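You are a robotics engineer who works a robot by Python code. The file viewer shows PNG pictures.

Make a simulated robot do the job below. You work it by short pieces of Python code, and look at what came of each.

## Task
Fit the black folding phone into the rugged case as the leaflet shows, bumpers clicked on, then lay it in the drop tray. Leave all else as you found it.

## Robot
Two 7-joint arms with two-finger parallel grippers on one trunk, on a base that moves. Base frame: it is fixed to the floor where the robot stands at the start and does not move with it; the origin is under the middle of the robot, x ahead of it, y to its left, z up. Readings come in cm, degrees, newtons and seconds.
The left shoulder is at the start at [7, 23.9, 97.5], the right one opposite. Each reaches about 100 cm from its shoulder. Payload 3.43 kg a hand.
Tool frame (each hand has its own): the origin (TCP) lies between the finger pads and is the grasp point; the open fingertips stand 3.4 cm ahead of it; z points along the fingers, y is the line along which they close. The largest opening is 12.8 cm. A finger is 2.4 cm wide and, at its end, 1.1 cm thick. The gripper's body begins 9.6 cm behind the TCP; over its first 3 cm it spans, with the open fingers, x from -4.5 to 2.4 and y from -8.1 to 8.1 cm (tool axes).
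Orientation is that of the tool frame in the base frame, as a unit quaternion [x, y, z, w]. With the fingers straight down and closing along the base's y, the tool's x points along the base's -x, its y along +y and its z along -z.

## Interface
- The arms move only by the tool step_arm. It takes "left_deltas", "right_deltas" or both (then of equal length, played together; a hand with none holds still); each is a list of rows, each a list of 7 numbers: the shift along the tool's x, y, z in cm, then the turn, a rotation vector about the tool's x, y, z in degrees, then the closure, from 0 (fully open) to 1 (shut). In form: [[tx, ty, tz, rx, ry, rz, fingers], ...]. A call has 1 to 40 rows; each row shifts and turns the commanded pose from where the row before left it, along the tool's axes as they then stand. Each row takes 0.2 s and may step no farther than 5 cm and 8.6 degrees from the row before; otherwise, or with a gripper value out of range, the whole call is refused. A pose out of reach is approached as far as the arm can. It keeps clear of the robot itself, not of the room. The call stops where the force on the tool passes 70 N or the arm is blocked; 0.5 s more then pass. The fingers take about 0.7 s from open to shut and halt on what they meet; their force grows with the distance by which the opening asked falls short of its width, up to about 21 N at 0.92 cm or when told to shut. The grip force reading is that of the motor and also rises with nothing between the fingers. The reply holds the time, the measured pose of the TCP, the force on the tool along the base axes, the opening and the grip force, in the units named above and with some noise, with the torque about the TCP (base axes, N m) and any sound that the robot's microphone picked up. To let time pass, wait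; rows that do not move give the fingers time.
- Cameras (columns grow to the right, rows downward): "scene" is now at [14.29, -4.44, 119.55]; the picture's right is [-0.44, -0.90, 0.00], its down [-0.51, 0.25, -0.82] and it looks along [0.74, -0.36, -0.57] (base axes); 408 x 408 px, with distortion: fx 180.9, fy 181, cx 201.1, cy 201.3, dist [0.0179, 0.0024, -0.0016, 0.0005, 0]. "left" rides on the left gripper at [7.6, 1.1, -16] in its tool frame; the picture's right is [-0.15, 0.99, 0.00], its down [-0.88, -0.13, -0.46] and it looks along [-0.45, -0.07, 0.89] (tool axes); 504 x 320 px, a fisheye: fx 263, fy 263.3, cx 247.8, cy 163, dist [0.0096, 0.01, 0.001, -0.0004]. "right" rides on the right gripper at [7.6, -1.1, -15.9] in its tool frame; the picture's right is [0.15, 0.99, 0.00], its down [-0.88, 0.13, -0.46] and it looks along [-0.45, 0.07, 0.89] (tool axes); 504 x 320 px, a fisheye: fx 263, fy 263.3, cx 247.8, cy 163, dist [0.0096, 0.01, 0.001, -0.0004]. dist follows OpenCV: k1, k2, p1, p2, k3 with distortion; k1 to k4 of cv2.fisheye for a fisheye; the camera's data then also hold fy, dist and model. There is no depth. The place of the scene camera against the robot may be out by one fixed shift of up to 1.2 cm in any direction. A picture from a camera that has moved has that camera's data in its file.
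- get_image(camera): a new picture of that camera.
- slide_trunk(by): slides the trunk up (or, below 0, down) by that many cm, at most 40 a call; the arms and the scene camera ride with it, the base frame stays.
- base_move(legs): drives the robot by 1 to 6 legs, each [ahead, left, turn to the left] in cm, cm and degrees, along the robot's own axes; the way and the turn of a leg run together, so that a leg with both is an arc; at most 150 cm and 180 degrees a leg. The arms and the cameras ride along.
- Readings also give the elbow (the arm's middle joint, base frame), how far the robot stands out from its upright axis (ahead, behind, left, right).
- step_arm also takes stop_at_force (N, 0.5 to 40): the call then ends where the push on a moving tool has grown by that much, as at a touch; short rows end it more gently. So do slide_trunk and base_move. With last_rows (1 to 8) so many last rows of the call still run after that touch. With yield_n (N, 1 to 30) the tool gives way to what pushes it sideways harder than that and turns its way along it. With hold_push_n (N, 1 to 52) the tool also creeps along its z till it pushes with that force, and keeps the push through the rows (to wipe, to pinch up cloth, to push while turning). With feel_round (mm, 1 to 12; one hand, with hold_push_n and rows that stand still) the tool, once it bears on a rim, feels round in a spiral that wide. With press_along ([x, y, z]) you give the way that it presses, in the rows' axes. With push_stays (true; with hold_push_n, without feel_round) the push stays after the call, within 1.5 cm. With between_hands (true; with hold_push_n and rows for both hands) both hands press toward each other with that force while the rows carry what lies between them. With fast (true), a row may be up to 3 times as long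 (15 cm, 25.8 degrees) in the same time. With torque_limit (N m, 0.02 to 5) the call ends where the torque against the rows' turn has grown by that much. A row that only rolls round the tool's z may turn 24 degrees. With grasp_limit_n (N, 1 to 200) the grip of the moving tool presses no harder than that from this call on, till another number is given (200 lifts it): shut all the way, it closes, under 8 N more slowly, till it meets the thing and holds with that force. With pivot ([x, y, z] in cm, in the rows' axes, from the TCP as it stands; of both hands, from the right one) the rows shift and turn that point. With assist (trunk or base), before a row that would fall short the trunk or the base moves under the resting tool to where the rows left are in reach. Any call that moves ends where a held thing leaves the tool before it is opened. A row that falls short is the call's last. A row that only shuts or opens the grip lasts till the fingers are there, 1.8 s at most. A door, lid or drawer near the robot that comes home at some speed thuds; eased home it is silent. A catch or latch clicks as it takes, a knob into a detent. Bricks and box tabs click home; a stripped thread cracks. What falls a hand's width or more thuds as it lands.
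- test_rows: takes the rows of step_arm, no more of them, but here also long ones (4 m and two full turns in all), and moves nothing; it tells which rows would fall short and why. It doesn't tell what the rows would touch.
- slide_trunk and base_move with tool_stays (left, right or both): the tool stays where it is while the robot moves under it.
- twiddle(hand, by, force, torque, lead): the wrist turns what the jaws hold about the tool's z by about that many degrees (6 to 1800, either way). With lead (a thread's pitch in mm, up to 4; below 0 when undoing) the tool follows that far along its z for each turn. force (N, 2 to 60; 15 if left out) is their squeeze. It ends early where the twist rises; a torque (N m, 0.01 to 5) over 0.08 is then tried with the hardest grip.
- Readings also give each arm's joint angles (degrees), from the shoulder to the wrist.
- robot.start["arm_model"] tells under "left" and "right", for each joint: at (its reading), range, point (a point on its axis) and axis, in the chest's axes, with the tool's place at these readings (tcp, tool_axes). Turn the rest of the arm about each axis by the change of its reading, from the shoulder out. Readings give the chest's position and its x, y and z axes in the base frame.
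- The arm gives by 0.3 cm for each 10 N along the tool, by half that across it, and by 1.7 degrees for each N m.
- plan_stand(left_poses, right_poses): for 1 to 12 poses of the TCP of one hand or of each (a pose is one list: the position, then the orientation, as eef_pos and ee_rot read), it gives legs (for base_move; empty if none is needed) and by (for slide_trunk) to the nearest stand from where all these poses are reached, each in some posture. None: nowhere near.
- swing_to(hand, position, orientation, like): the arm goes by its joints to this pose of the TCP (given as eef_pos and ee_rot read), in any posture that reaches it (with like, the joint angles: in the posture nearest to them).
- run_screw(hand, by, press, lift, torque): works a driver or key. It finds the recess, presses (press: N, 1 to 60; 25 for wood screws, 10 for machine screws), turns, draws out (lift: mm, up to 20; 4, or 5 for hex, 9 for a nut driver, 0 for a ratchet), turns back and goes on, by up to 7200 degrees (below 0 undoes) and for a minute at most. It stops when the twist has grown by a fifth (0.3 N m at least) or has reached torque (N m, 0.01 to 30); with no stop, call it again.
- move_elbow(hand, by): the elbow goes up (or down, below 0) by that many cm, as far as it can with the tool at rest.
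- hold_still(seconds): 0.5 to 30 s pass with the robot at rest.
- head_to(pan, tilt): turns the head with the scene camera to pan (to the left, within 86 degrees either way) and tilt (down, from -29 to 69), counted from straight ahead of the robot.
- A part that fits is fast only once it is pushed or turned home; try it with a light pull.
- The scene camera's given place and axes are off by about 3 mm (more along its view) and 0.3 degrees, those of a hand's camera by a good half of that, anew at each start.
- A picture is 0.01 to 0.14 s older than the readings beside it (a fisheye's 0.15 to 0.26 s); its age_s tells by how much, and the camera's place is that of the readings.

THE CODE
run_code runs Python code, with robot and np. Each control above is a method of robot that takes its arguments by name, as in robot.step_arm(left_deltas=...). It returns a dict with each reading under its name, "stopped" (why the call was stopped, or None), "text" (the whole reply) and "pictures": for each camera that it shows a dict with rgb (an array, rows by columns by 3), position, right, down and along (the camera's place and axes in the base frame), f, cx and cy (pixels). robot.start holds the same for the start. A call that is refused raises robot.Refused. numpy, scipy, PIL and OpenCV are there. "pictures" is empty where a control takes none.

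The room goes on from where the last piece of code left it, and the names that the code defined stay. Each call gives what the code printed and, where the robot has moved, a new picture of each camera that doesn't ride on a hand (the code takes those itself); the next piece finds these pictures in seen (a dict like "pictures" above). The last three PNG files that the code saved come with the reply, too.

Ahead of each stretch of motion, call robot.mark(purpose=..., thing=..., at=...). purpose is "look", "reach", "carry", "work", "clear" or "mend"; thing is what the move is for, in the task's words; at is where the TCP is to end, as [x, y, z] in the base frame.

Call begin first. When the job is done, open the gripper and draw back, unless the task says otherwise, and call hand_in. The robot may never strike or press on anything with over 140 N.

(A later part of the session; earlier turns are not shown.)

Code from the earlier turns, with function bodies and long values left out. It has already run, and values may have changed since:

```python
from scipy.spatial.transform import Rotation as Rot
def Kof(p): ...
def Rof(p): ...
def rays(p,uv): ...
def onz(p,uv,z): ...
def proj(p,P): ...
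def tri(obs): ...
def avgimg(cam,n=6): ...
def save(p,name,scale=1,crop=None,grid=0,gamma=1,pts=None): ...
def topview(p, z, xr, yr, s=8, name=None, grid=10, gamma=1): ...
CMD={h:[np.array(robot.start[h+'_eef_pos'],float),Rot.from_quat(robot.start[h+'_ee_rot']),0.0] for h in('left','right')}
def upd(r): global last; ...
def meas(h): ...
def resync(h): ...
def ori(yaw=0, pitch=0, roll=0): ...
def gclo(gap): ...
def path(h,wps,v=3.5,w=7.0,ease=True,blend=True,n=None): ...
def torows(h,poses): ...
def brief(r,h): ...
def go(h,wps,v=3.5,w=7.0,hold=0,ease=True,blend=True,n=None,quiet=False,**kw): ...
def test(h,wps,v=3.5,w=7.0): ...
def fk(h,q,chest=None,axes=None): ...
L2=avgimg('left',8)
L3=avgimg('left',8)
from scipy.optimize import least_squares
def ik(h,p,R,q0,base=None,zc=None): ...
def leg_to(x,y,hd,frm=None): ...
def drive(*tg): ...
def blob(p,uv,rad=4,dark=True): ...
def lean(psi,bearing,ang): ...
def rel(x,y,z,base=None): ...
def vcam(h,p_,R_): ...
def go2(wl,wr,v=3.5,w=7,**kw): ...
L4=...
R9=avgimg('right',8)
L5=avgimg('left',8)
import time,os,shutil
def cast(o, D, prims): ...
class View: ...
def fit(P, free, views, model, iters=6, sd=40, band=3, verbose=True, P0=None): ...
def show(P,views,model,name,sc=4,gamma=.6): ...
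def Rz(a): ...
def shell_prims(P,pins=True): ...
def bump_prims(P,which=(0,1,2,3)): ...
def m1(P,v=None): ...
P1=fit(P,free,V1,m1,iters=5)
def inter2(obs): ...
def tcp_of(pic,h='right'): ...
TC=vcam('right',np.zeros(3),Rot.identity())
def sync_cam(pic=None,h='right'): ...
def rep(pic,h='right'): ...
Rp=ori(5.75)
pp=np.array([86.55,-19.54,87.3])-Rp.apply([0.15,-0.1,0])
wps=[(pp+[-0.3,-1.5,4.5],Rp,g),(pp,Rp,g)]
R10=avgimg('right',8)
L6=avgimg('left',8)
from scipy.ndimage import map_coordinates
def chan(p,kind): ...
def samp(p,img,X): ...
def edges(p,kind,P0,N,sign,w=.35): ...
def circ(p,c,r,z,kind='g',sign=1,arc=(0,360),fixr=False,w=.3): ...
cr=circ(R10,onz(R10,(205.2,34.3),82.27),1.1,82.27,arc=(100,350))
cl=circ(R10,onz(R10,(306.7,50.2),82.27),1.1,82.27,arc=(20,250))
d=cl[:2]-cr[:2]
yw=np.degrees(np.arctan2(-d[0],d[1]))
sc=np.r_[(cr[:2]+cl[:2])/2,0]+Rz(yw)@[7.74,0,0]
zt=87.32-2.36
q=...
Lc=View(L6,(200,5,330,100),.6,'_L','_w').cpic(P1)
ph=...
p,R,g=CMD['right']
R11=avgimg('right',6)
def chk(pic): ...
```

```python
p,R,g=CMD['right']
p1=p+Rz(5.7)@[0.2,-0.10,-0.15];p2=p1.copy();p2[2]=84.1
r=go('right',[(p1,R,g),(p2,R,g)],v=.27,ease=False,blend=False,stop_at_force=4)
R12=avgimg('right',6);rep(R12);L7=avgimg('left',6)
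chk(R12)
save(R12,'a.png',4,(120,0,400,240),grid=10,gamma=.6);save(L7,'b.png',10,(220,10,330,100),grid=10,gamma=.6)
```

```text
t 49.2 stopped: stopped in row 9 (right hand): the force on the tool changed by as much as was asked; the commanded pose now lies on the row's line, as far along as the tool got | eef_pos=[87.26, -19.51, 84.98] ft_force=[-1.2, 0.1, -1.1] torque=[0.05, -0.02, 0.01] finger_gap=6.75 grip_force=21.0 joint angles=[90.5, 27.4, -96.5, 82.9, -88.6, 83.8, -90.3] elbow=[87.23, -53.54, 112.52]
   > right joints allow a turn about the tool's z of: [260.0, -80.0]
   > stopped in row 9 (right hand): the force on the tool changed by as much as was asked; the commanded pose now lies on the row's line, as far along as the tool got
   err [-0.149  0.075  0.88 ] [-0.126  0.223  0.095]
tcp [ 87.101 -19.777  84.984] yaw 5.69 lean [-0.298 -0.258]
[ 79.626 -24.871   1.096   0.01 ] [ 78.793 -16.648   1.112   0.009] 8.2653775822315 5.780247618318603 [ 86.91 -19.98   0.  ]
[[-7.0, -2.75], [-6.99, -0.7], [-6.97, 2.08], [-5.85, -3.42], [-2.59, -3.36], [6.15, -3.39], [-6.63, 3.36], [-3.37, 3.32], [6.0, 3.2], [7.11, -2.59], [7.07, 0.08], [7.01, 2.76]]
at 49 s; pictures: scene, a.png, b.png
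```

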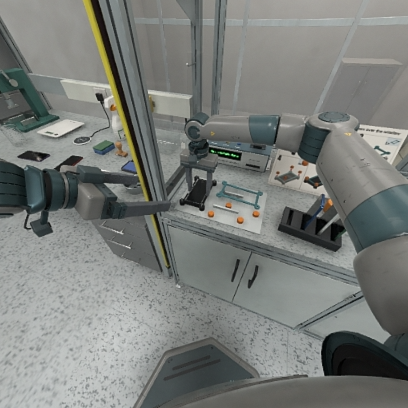

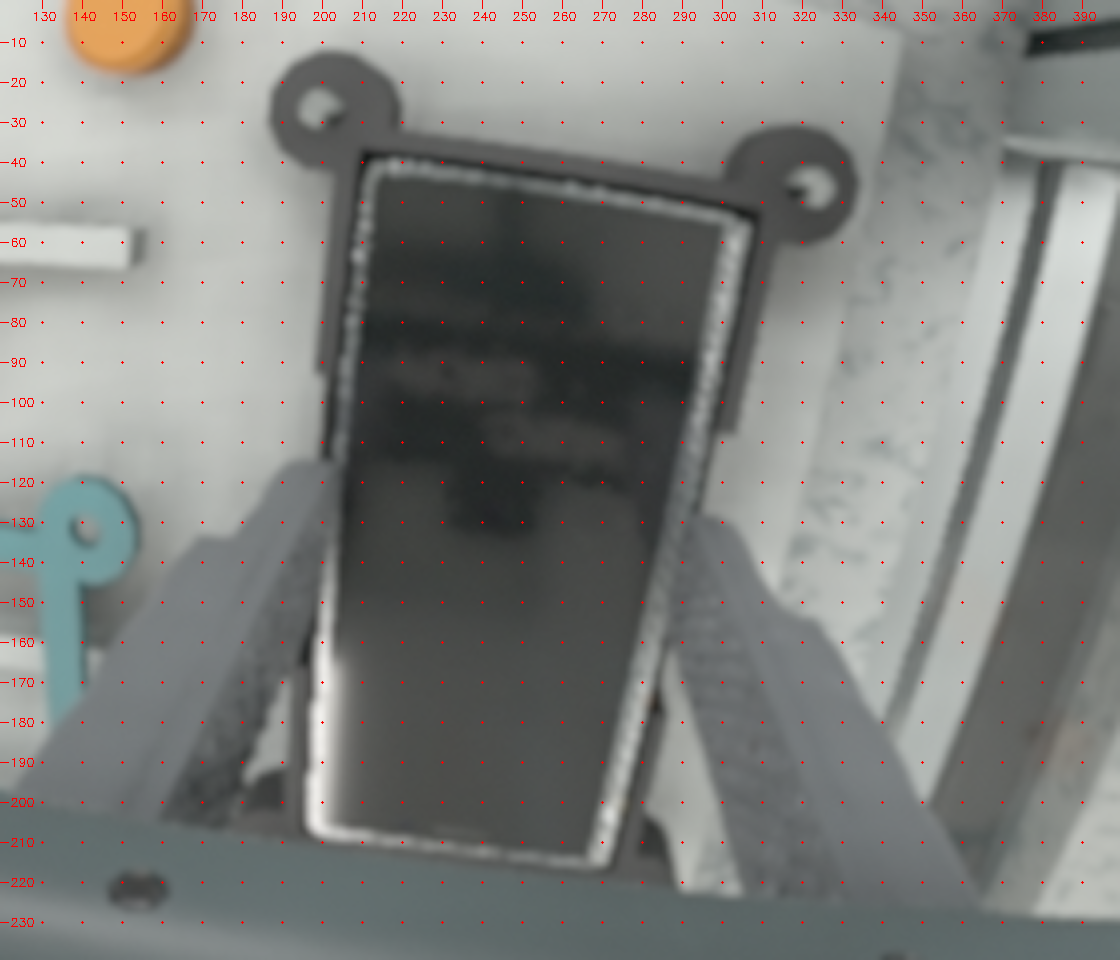

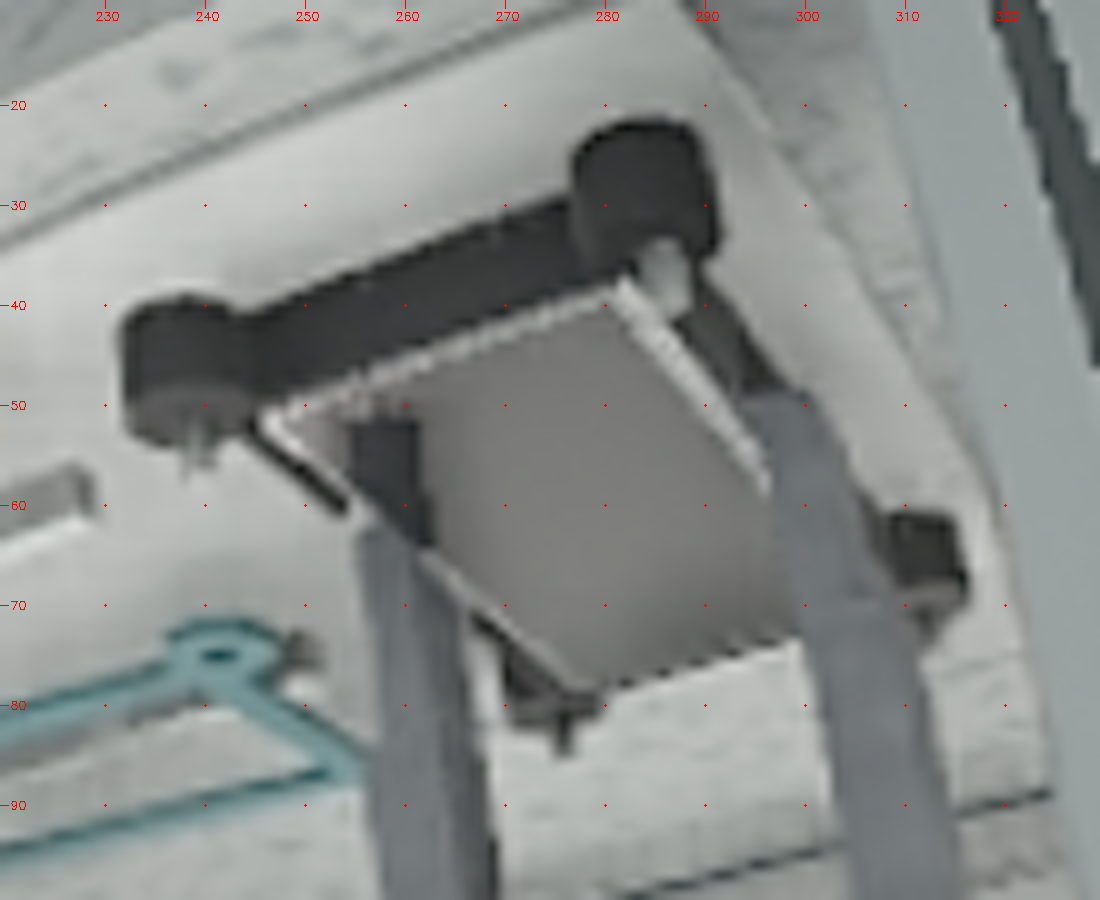

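```python
def fR(P): return Rot.from_euler('ZYX',[P['fyaw'],P['fpit'],P['frol']],degrees=True).as_matrix()
def frame_prims(P,R=None,t=None):
    R=fR(P) if R is None else R;t=np.array([P['fx'],P['fy'],P['fz']]) if t is None else t
    a,b,w,w2,h=P['fa'],P['fb'],P['fw'],P['fw2'],P['ft']/2;o=[]
    for s in(-1,1):
        o.append(('box',R,t,([min(s*a,s*(a-w2)),-b,-h],[max(s*a,s*(a-w2)),b,h]),10))
        for x0,x1 in((-a,-a/3),(-a/3,a/3),(a/3,a)): o.append(('box',R,t,([x0-.001,min(s*b,s*(b-w)),-h],[x1+.001,max(s*b,s*(b-w)),h]),10))
        for s2 in(-1,1): o.append(('ring',R,t,(s*P['pa'],s2*P['pb'],P['fr'],-h,h,P['fh']),10))
    return o
def rail_prims(P):
    R=Rz(P['ryaw']);t=np.array([P['rx'],P['ry'],P['z0']])
    return [('box',R,t,([s*P['rd']-P['rw'],-P['rl'],0],[s*P['rd']+P['rw'],P['rl'],P['rh']]),13) for s in(-1,1)]
P=dict(P1);P.update(fx=92.9,fy=-35.4,fz=81.35,fyaw=91.5,fpit=-4.5,frol=0,fa=7.55,fb=3.9,fw=.9,fw2=.9,ft=.3,fr=1.1,fh=.38,ryaw=5.5,rx=87.7,ry=-32.6,rd=4.4,rw=.4,rl=4.8,rh=1.2)
def m2(P,v=None): return shell_prims(P)+bump_prims(P)+frame_prims(P)+rail_prims(P)
V2=[View(L5,(155,12,322,108),.6,'_L','_w'),View(L2,(260,40,448,140),.6,'_L','_a'),View(L3,(250,0,410,90),.6,'_L','_b'),View(R9,(95,105,200,200),1.3,'_R','_c'),View(L4,(410,0,504,42),.6,'_L','_d')]
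V2[0].exclude([(273,62),(294,55),(302,66),(281,72)]);V2[1].exclude([(385,99),(406,97),(399,113),(380,114)]);V2[2].exclude([(360,50),(379,49),(376,65),(357,66)])
V2[1].exclude([(326,108),(340,108),(360,126),(372,128),(388,141),(326,141)])
V2[3].exclude([(201,110),(185,114),(164,135),(120,196),(94,190),(94,201),(201,201)])
free={k:(.04,.5) for k in P if k[0]!='_'}
for k in('syaw','fyaw','fpit','frol','ryaw'): free[k]=(.3,4)
for c,s_ in(('_L',.12),('_R',.12)):
    for k in('tx','ty','tz'): free[c+k]=(.05,s_)
    for k in('rx','ry','rz'): free[c+k]=(.07,.17)
for c in('_a','_b','_c','_d'):
    for k in('tx','ty','tz'): free[c+k]=(.05,.15)
P0_={k:(0 if k[0]=='_' else v) for k,v in P.items()}
t0=time.time();P2=fit(P,free,V2,m2,iters=7,P0=P0_);print(time.time()-t0)
show(P2,V2,m2,'a.png',2.5)
```

```text
0 [15.3, 18.9, 17.5, 12.8, 25.5] 4.08
1 [12.8, 16.2, 15.0, 12.4, 22.1] 3.79
2 [11.3, 14.6, 13.2, 11.5, 20.0] 3.13
3 [10.4, 13.6, 12.2, 11.2, 18.3] 2.67
4 [10.1, 13.2, 11.7, 8.8, 17.0] 1.35
5 [9.9, 13.0, 11.7, 7.5, 16.3] 1.89
6 [9.7, 12.7, 11.6, 7.2, 15.6] 2.03
sx=86.553(0.012) sy=-19.567(0.011) syaw=5.673(0.032) z0=80.514(0.010) a=7.537(0.009) b=3.900(0.006) w=0.303(0.021) h=1.751(0.012) fl=0.334(0.016) gp=3.000(0.022) pa=7.737(0.006) pb=4.129(0.006) pr=1.093(0.006) ph=1.768(0.014) pinr=0.308(0.015) pinh=2.766(0.023) br=1.132(0.004) bh=1.180(0.011) b0x=78.276(0.014) b0y=-28.852(0.012) b1x=80.305(0.014) b1y=-39.502(0.013) b2x=85.729(0.015) b2y=-43.813(0.013) b3x=85.242(0.022) b3y=-33.224(0.015) fx=93.052(0.013) fy=-35.161(0.011) fz=81.396(0.010) fyaw=95.813(0.064) fpit=-4.601(0.050) frol=0.196(0.081) fa=7.573(0.009) fb=4.033(0.011) fw=1.103(0.014) fw2=0.920(0.013) ft=0.280(0.007) fr=1.126(0.008) fh=0.115(0.033) ryaw=5.660(0.072) rx=87.566(0.014) ry=-32.354(0.014) rd=4.464(0.005)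 rw=0.377(0.006) rl=4.955(0.011) rh=1.149(0.008) _Ltx=-0.102(0.011) _Lty=-0.006(0.011) _Ltz=0.092(0.011) _Lrx=-0.039(0.010) _Lry=0.074(0.011) _Lrz=0.099(0.013) _Rtx=-0.038(0.064) _Rty=-0.123(0.076) _Rtz=0.121(0.049) _Rrx=0.056(0.093) _Rry=0.084(0.114) _Rrz=0.060(0.085) _atx=0.065(0.013) _aty=0.023(0.011) _atz=-0.155(0.013) _btx=-0.195(0.014) _bty=0.260(0.011) _btz=-0.187(0.016) _ctx=-0.138(0.077) _cty=0.053(0.080) _ctz=-0.040(0.059) _dtx=-0.099(0.022) _dty=0.126(0.021) _dtz=0.039(0.018)
41.912495136260986
at 49 s; pictures: a.png
```

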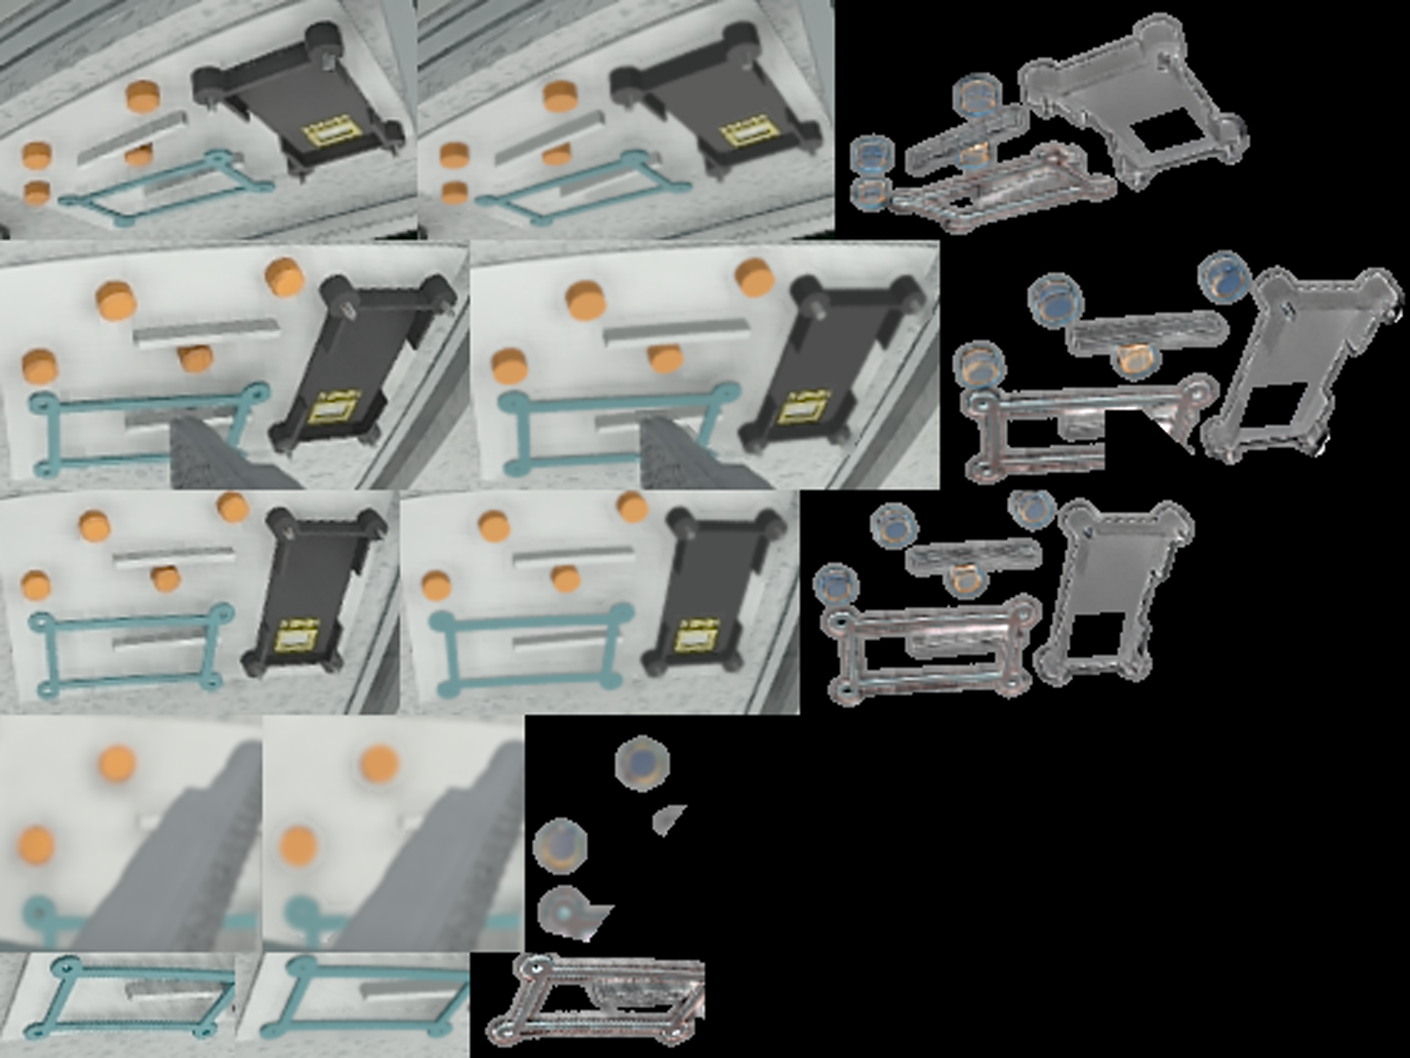

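```python
p,R=sync_cam(R12)
robot.mark(purpose='clear',thing='black folding phone',at=[87.2,-20.2,89.5])
r=go('right',[(p+[0,0,-.12],R,gclo(8.0))],n=2,hold=1)
R13=avgimg('right',4);chk(R13)
Rf=lean(-84.2,95.8,4.6)
fc=np.array([93.05+.25,-35.16-.25,81.40])
pf=fc-Rf.apply([1.4,0,2.95])
robot.mark(purpose='reach',thing='frame of the rugged case',at=pf.round(1).tolist())
wps=[(p+[0.05,-.2,5],R,gclo(8.3)),(pf-Rf.apply([0,0,5.0]),Rf,gclo(9.5))]
r=go('right',wps,v=2.6,w=7,hold=1)
R14=avgimg('right',6);rep(R14);L8=avgimg('left',8)
save(R13,'a.png',4,(120,0,400,240),grid=10,gamma=.6);save(L8,'b.png',10,(220,10,330,100),grid=10,gamma=.6);save(R14,'c.png',3,(60,0,460,240),grid=10,gamma=.8)
```

```text
t 50.1 stopped: None | eef_pos=[87.18, -19.57, 84.82] ft_force=[-0.2, 0.7, 0.1] torque=[0.02, 0.01, -0.01] finger_gap=7.98 grip_force=0.1 joint angles=[90.5, 27.3, -96.6, 83.0, -88.9, 83.7, -90.1] elbow=[86.84, -53.6, 112.46]
   > right joints allow a turn about the tool's z of: [260.0, -80.0]
   err [ 0.079  0.207 -0.044] [ 0.138 -0.189  0.152]
[ 79.749 -24.719   1.098   0.008] [ 78.911 -16.523   1.104   0.009] 8.239360571262889 5.835926245818187 [ 87.03  -19.834   0.   ]
[[-7.0, -2.76], [-6.99, -0.71], [-6.96, 2.06], [-5.85, -3.44], [-2.6, -3.38], [6.17, -3.44], [-6.62, 3.34], [-3.36, 3.29], [6.03, 3.16], [7.13, -2.64], [7.09, 0.04], [7.05, 2.73]]
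t 54.0 stopped: None | eef_pos=[93.66, -37.35, 89.07] ft_force=[0.3, -0.5, 0.4] torque=[0.01, 0.01, -0.02] finger_gap=9.48 grip_force=0.0 joint angles=[94.4, 53.4, -95.7, 100.4, -87.5, 82.7, -9.0] elbow=[88.45, -73.07, 114.3]
   > right joints allow a turn about the tool's z of: [180.0, -160.0]
   err [ 0.155  0.083 -0.142] [ 0.042 -0.31  -0.051]
tcp [ 93.608 -37.365  89.294] yaw -84.26 lean [-0.324  4.716]
at 54 s; pictures: scene, a.png, b.png, c.png
```

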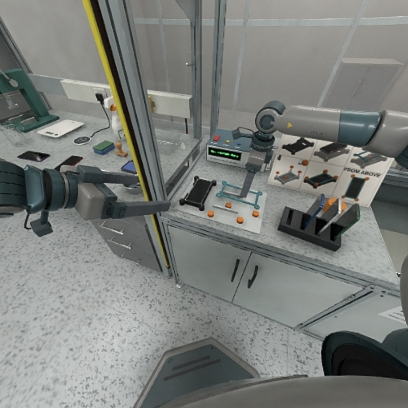

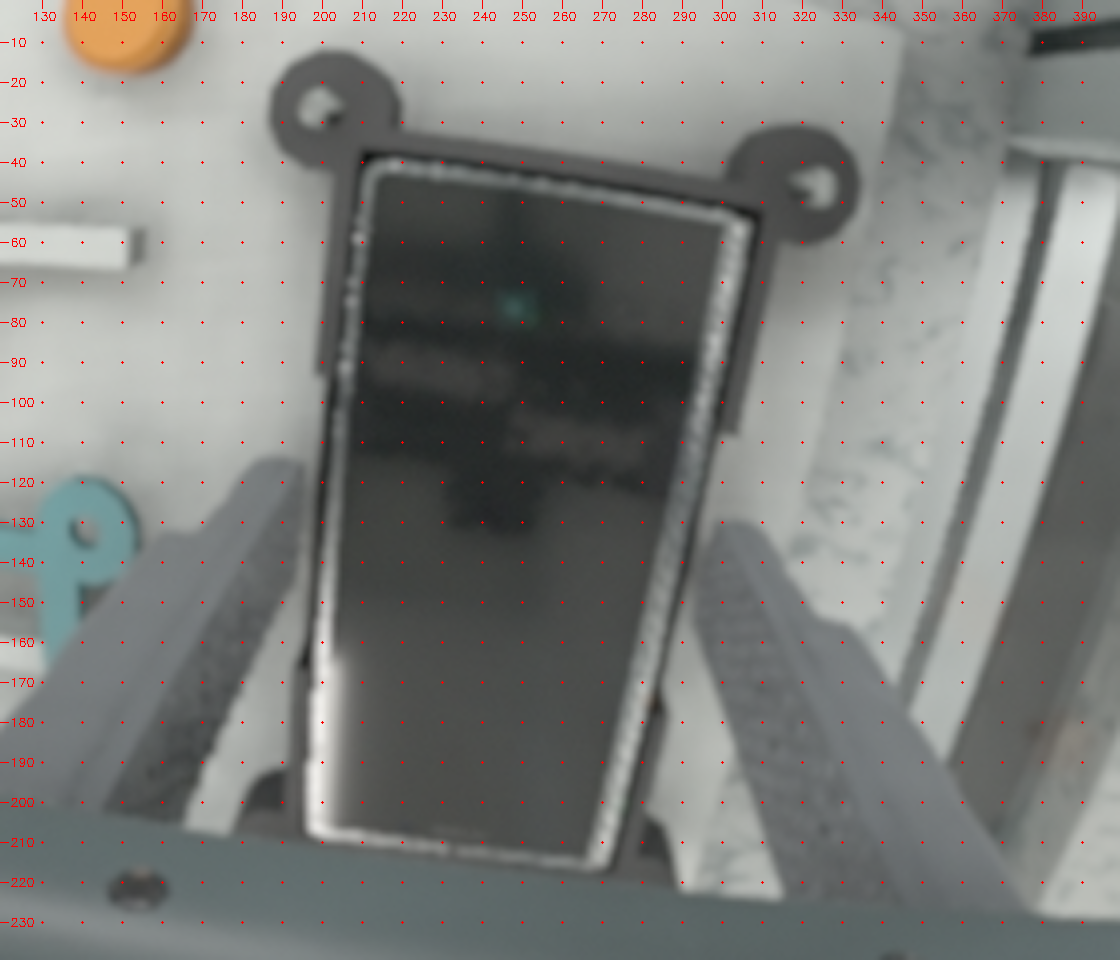

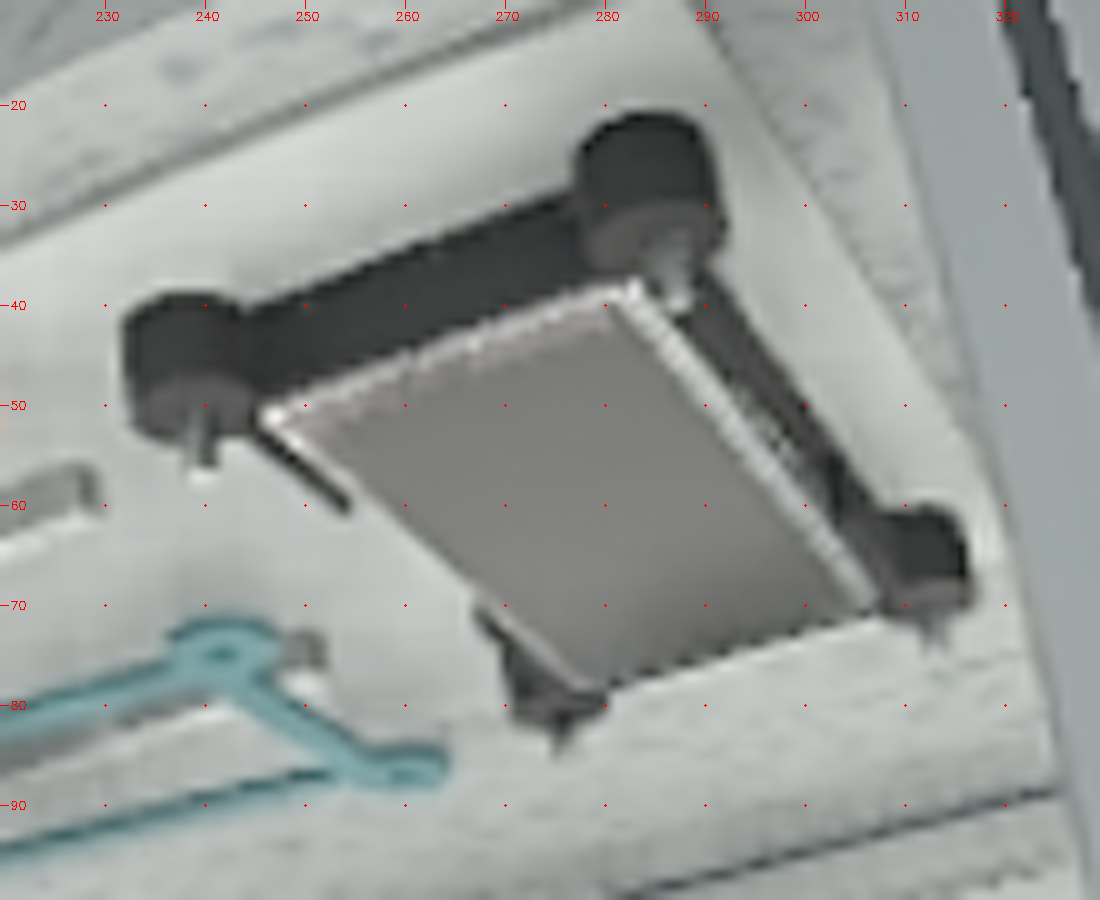

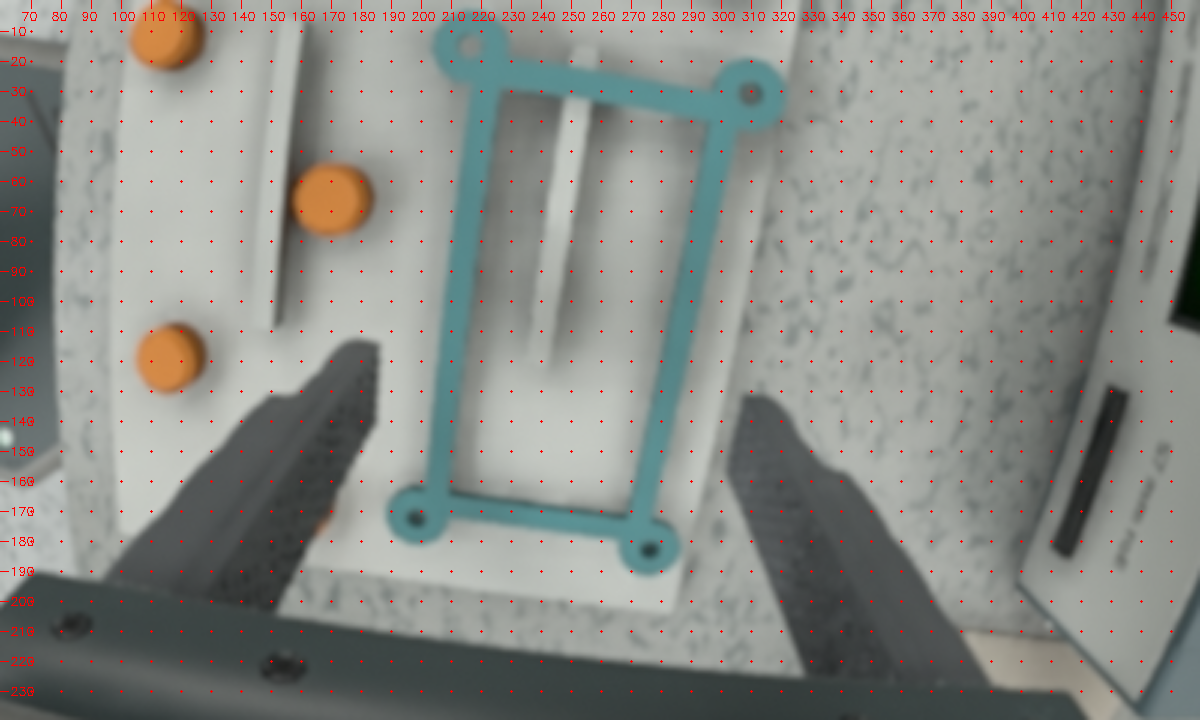

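```python
def mf(P,v=None): return frame_prims(P)
Pq={k:v for k,v in P2.items() if k[0]!='_'};Pq.update(fh=.36,fb=3.9,fw=.9,ft=.3,fx=93.3,fy=-35.3)
hs=onz(R14,[(216.3,14.7),(309.7,30.7)],82.17);hf=onz(R14,[(198.2,172),(276.2,183)],80.93);c=np.r_[hs,hf].mean(0);print(hs,hf,c);Pq.update(fx=c[0],fy=c[1])
V=[View(R14,(180,0,330,198),1.3,'_R','_x')];V[0].exclude([(170,110),(188,110),(188,143),(176,165),(170,165)])
fr={k:(.04,.4) for k in('fx','fy','fz','fa','fb','fw','fw2','fr','fh')};fr['ft']=(.04,.05);fr.update({k:(.3,2) for k in('fyaw','fpit','frol')})
P3=fit(Pq,fr,V,mf,iters=6,sd=20,band=4)
show(P3,V,mf,'a.png',3)
p,R=tcp_of(R14);print('frame in tool',R.inv().apply(np.array([P3['fx'],P3['fy'],P3['fz']])-p),R.inv().as_matrix()@fR(P3))
print('tips in tool',onz(TC,[(186,113.5),(185.3,141),(307,131),(301.5,156.5)],3.4))
```

```text
[[ 88.573 -27.917  82.17 ]
 [ 96.817 -27.164  82.17 ]] [[ 89.943 -43.412  80.93 ]
 [ 98.245 -42.697  80.93 ]] [ 93.394 -35.298  81.55 ]
0 [9.6] 2.94
1 [6.9] 1.85
2 [6.3] 0.93
3 [6.2] 0.73
4 [6.1] 0.99
5 [6.1] 0.18
fx=93.394(0.003) fy=-35.273(0.004) fz=81.527(0.011) fa=7.576(0.006) fb=3.968(0.004) fw=0.914(0.005) fw2=0.922(0.007) fr=1.111(0.004) fh=0.136(0.008) ft=0.289(0.005) fyaw=95.190(0.022) fpit=-4.578(0.080) frol=0.560(0.087)
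frame in tool [ 1.456 -0.024  7.914] [[ 1.     0.01   0.002]
 [ 0.01  -1.     0.012]
 [ 0.003 -0.012 -1.   ]]
tips in tool [[ 1.307 -4.995  3.4  ]
 [-1.015 -4.919  3.4  ]
 [ 1.262  4.606  3.4  ]
 [-1.     4.682  3.4  ]]
at 54 s; pictures: a.png
```

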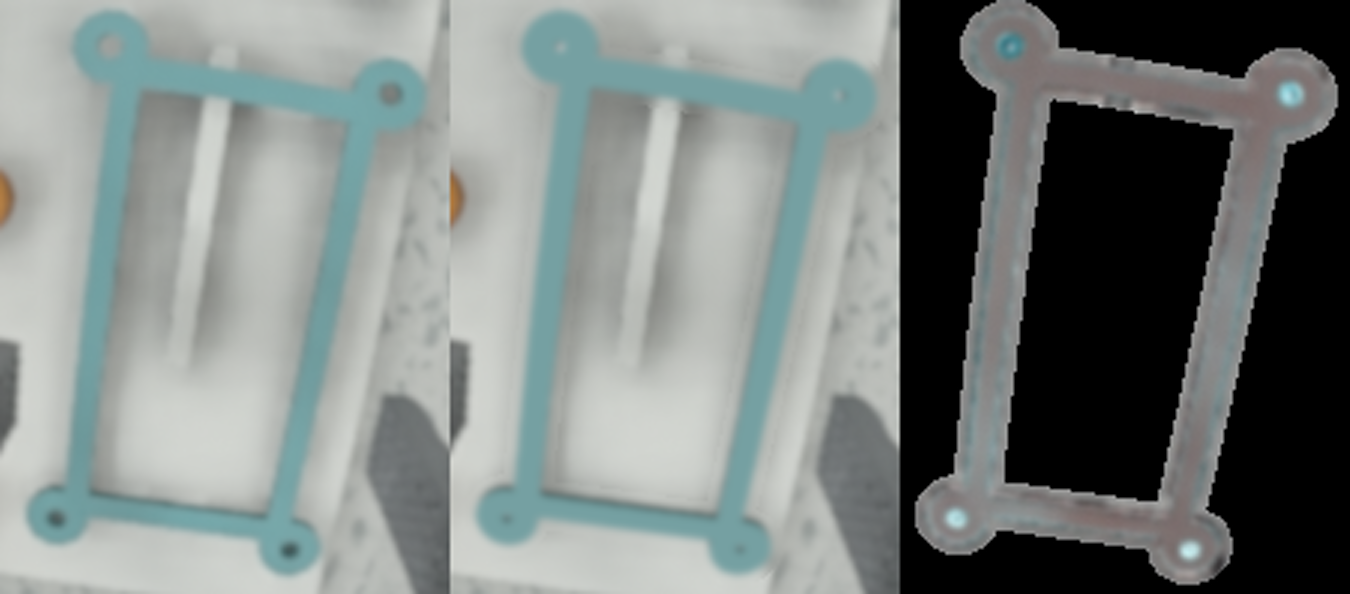

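```python
def tmove(d,rv=(0,0,0),g=None,h='right'):
    p,R,g0=CMD[h];return (p+R.apply(d),R*Rot.from_rotvec(np.radians(rv)),g0 if g is None else g)
r=go('right',[tmove([0.0,0.14,5.0],[0,0,0.55],gclo(9.0))],v=1.0,stop_at_force=4)
R15=avgimg('right',4);rep(R15)
save(R15,'a.png',3,(60,0,460,240),grid=10,gamma=.8)
L9=avgimg('left',6);save(L9,'b.png',8,(160,40,290,130),grid=10,gamma=.8)
```

```text
t 56.6 stopped: None | eef_pos=[93.72, -36.86, 84.27] ft_force=[1.1, -0.2, -0.3] torque=[0.01, 0.02, 0.01] finger_gap=9.2 grip_force=0.2 joint angles=[90.7, 52.3, -98.0, 99.0, -90.4, 78.0, -8.6] elbow=[88.63, -71.99, 112.34]
   > right joints allow a turn about the tool's z of: [180.0, -160.0]
   err [0.116 0.16  0.042] [-0.125 -0.18   0.018]
tcp [ 93.68  -36.841  84.303] yaw -84.81 lean [-0.388  4.512]
at 57 s; pictures: scene, a.png, b.png
```

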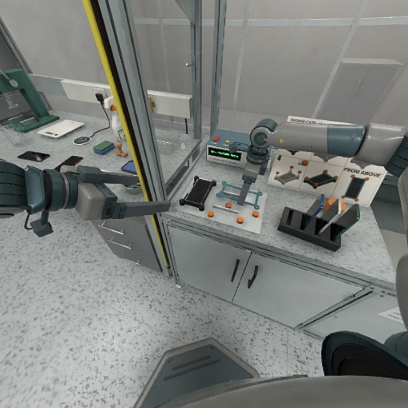

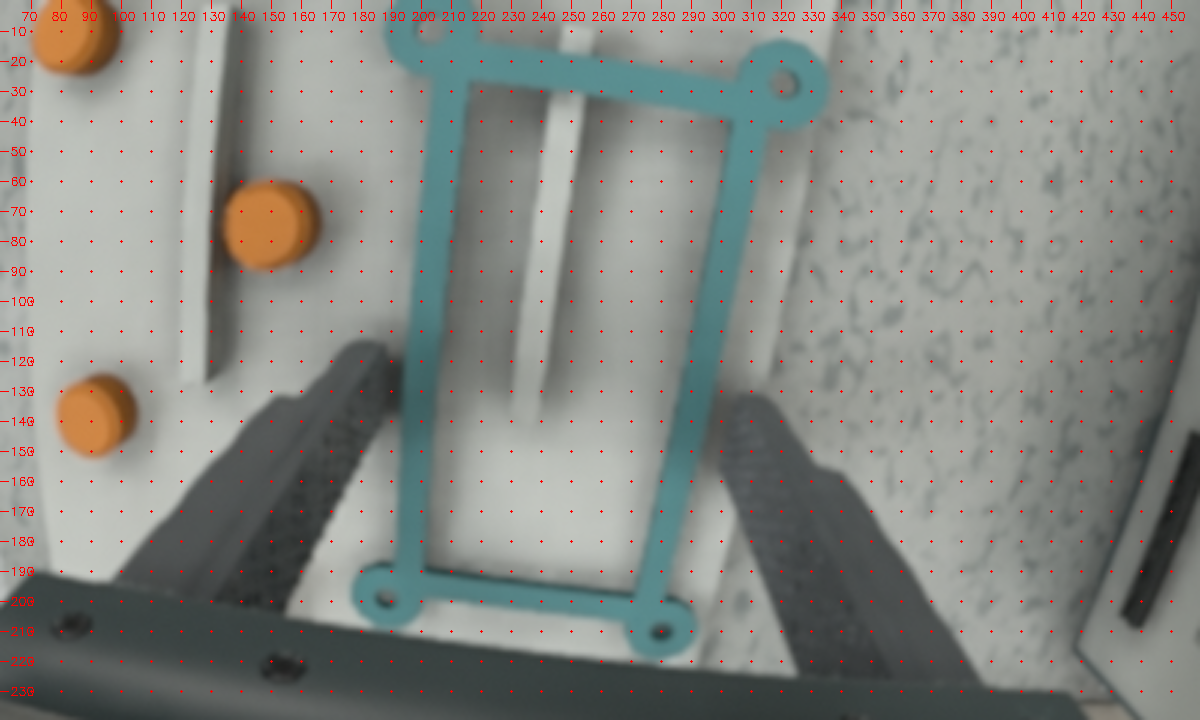

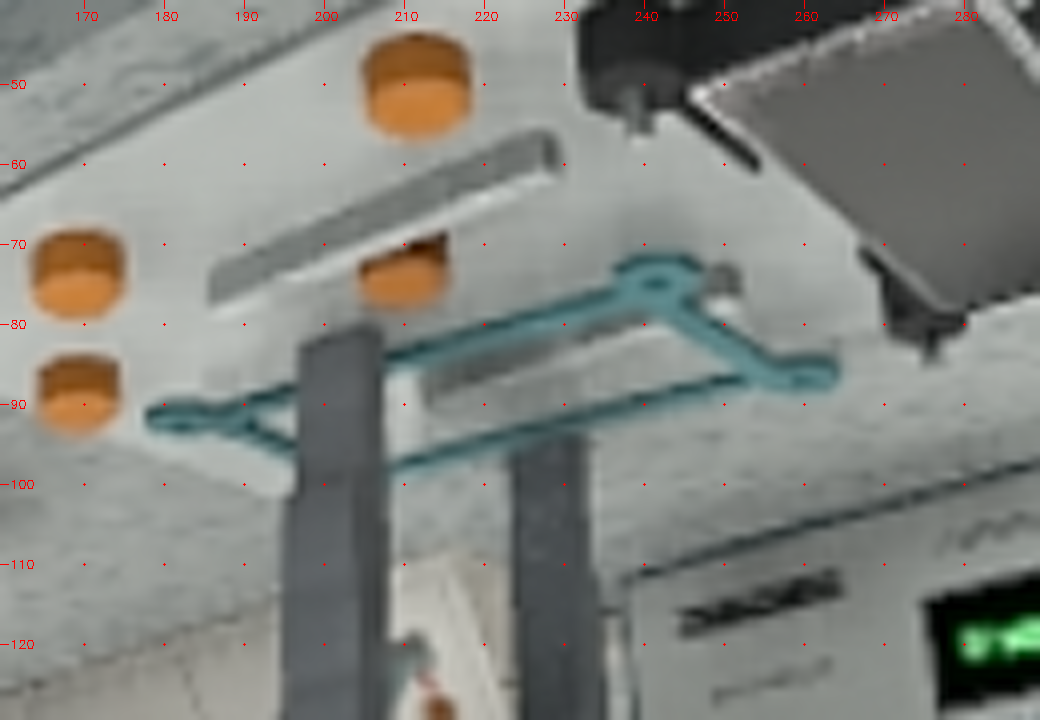

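```python
r=go('right',[(None,None,gclo(7.0))],n=4,hold=1,ease=False)
R16=avgimg('right',6);rep(R16)
save(R16,'a.png',3,(60,0,460,240),grid=10,gamma=.8)
def toolpic(pic):
    c=dict(TC);c['rgb']=pic['rgb'];return c
def frame_prims(P,R=None,t=None):
    R=fR(P) if R is None else R;t=np.array([P['fx'],P['fy'],P['fz']]) if t is None else t
    a,b,w,w2,h=P['fa'],P['fb'],P['fw'],P['fw2'],P['ft']/2;o=[]
    for s in(-1,1):
        o.append(('box',R,t,([min(s*a,s*(a-w2)),-3.6,-h],[max(s*a,s*(a-w2)),3.6,h]),10))
        for x0,x1 in((-7.2,-a/3),(-a/3,a/3),(a/3,7.2)): o.append(('box',R,t,([x0-.001,min(s*b,s*(b-w)),-h],[x1+.001,max(s*b,s*(b-w)),h]),10))
        for s2 in(-1,1):
            o.append(('ring',R,t,(s*P['pa'],s2*P['pb'],P['fr'],-h,h,P['fh']),10))
            if P.get('plug',1): o.append(('cyl',R,t,(s*P['pa'],s2*P['pb'],.6,-h-.01,-h),20+3*(s+1+(s2+1)//2)))
    return o
def fit_hand_frame(pic,P_,keys=('fx','fy','fz','fyaw','fpit','frol'),iters=5):
    v=View(toolpic(pic),(170,0,342,226),1.3,'_R','_x')
    v.exclude([(170,105),(197,105),(194,160),(170,180)]);v.exclude([(296,122),(342,122),(342,226),(305,226),(288,165)]);v.exclude([(170,207),(240,215),(342,225),(342,230),(170,230)])
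    Q=fit(P_,{k:((.3,2) if k in('fyaw','fpit','frol') else (.04,.4)) for k in keys},[v],mf,iters=iters,sd=20,band=4,verbose=False)
    return Q,v
P4=dict(P3);P4.update(fx=1.4,fy=-.16,fz=2.95,fyaw=0,fpit=0,frol=180,fh=.38)
P4,v=fit_hand_frame(R16,P4,('fx','fy','fz','fyaw','fpit','frol','fh','fb','pb'))
show(P4,[v],mf,'b.png',2.5)
```

```text
t 58.1 stopped: None | eef_pos=[93.8, -36.83, 84.06] ft_force=[-0.2, -0.1, -0.4] torque=[-0.02, 0.02, -0.02] finger_gap=7.8 grip_force=20.0 joint angles=[90.6, 52.5, -97.9, 99.3, -90.7, 77.8, -8.4] elbow=[88.3, -72.19, 112.38]
   > left_mean force: [-0.11, 0.14, -0.06]
   > right_mean force: [0.11, -0.05, 0.1]
   > right joints allow a turn about the tool's z of: [180.0, -160.0]
   err [ 0.196  0.19  -0.168] [ 0.041 -0.338  0.089]
tcp [ 93.721 -36.788  84.234] yaw -84.85 lean [-0.113  4.772]
fx=1.483(0.003) fy=-0.156(0.002) fz=2.976(0.007) fyaw=-0.170(0.018) fpit=-0.645(0.062) frol=179.876(0.071) fh=0.344(0.005) fb=3.999(0.003) pb=4.130(0.004)
at 58 s; pictures: scene, a.png, b.png
```

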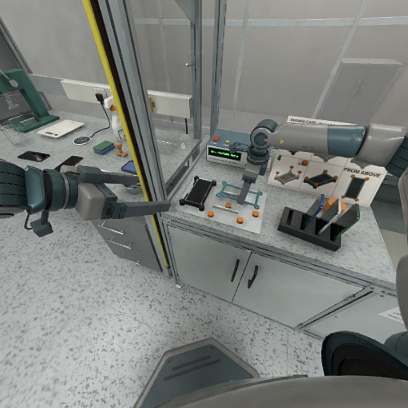

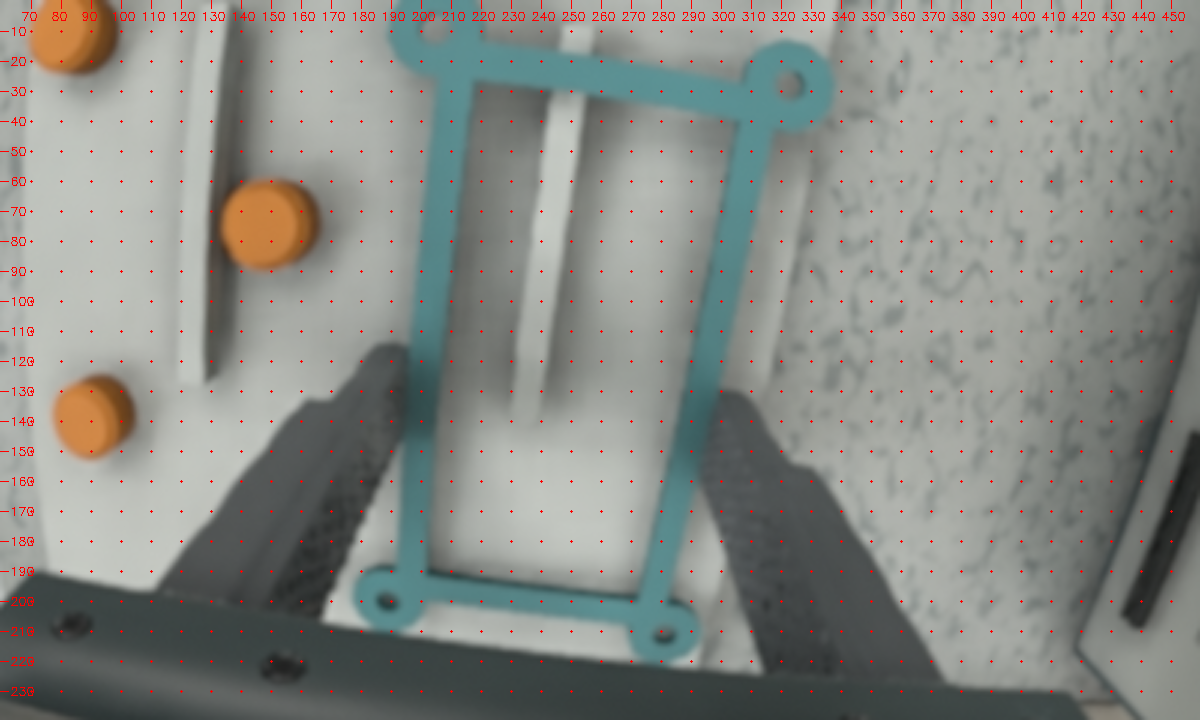

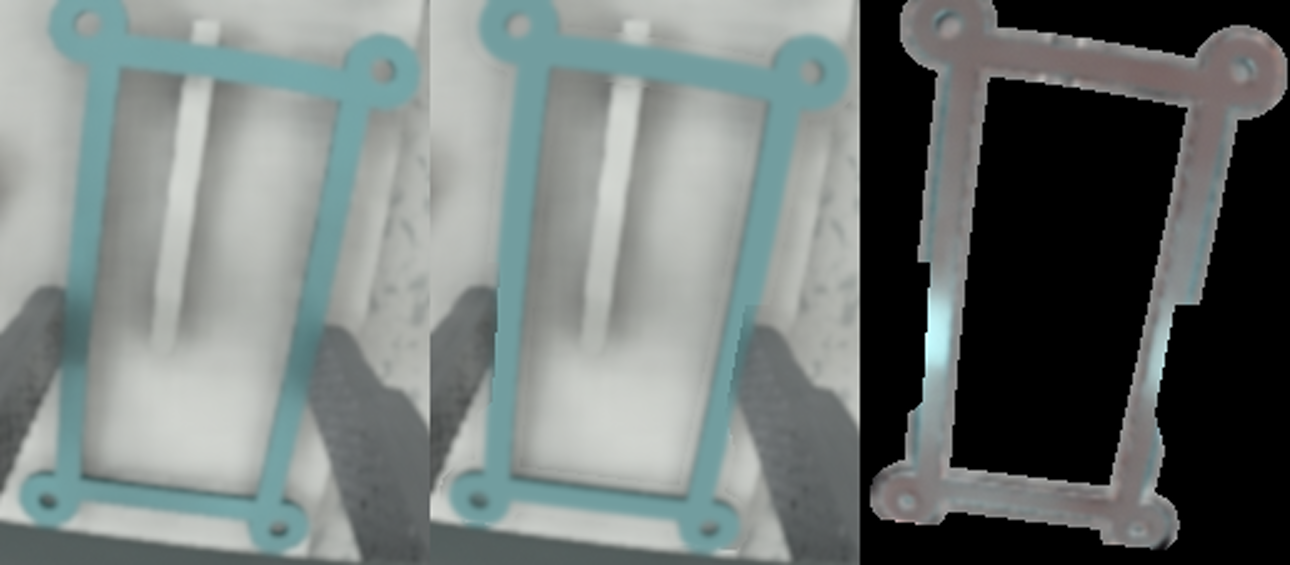

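```python
p,R=sync_cam(R16);g=CMD['right'][2]
Rft=Rot.from_matrix(fR(P4));tft=np.array([P4['fx'],P4['fy'],P4['fz']])
Rt=Rot.from_euler('z',185.75,degrees=True)*Rft.inv()
pt=np.array([86.9,-19.8,84.25])-Rt.apply(tft)
print(pt,Rt.apply([0,0,1]))
robot.mark(purpose='carry',thing='frame of the rugged case',at=(pt-[0,0,1.8]).round(1).tolist())
wps=[(p+[0,0,4.5],R,g),(pt+[0.1,-1.0,1.6],Rt,g),(pt,Rt,g)]
r=go('right',wps,v=2.2,w=6.5,hold=2)
R17=avgimg('right',8);rep(R17);L10=avgimg('left',8)
save(R17,'a.png',4.5,(150,0,370,235),grid=10,gamma=.6);save(L10,'b.png',10,(220,10,330,100),grid=10,gamma=.6)
```

```text
[ 88.393 -19.49   87.209] [-0.011 -0.003 -1.   ]
t 62.4 stopped: None | eef_pos=[88.56, -19.51, 87.21] ft_force=[0.0, -0.7, -1.0] torque=[0.02, 0.02, -0.02] finger_gap=7.8 grip_force=19.4 joint angles=[91.5, 27.4, -94.8, 80.6, -87.4, 86.1, -92.6] elbow=[86.85, -53.36, 113.45]
   > left_mean force: [-0.1, -0.84, 0.15]
   > right_mean force: [-0.39, 0.15, -0.25]
   > right joints allow a turn about the tool's z of: [260.0, -70.0]
   err [ 0.167 -0.02   0.001] [0.15  0.172 0.15 ]
tcp [ 88.473 -19.586  87.316] yaw 5.60 lean [-0.763 -0.211]
at 62 s; pictures: scene, a.png, b.png
```

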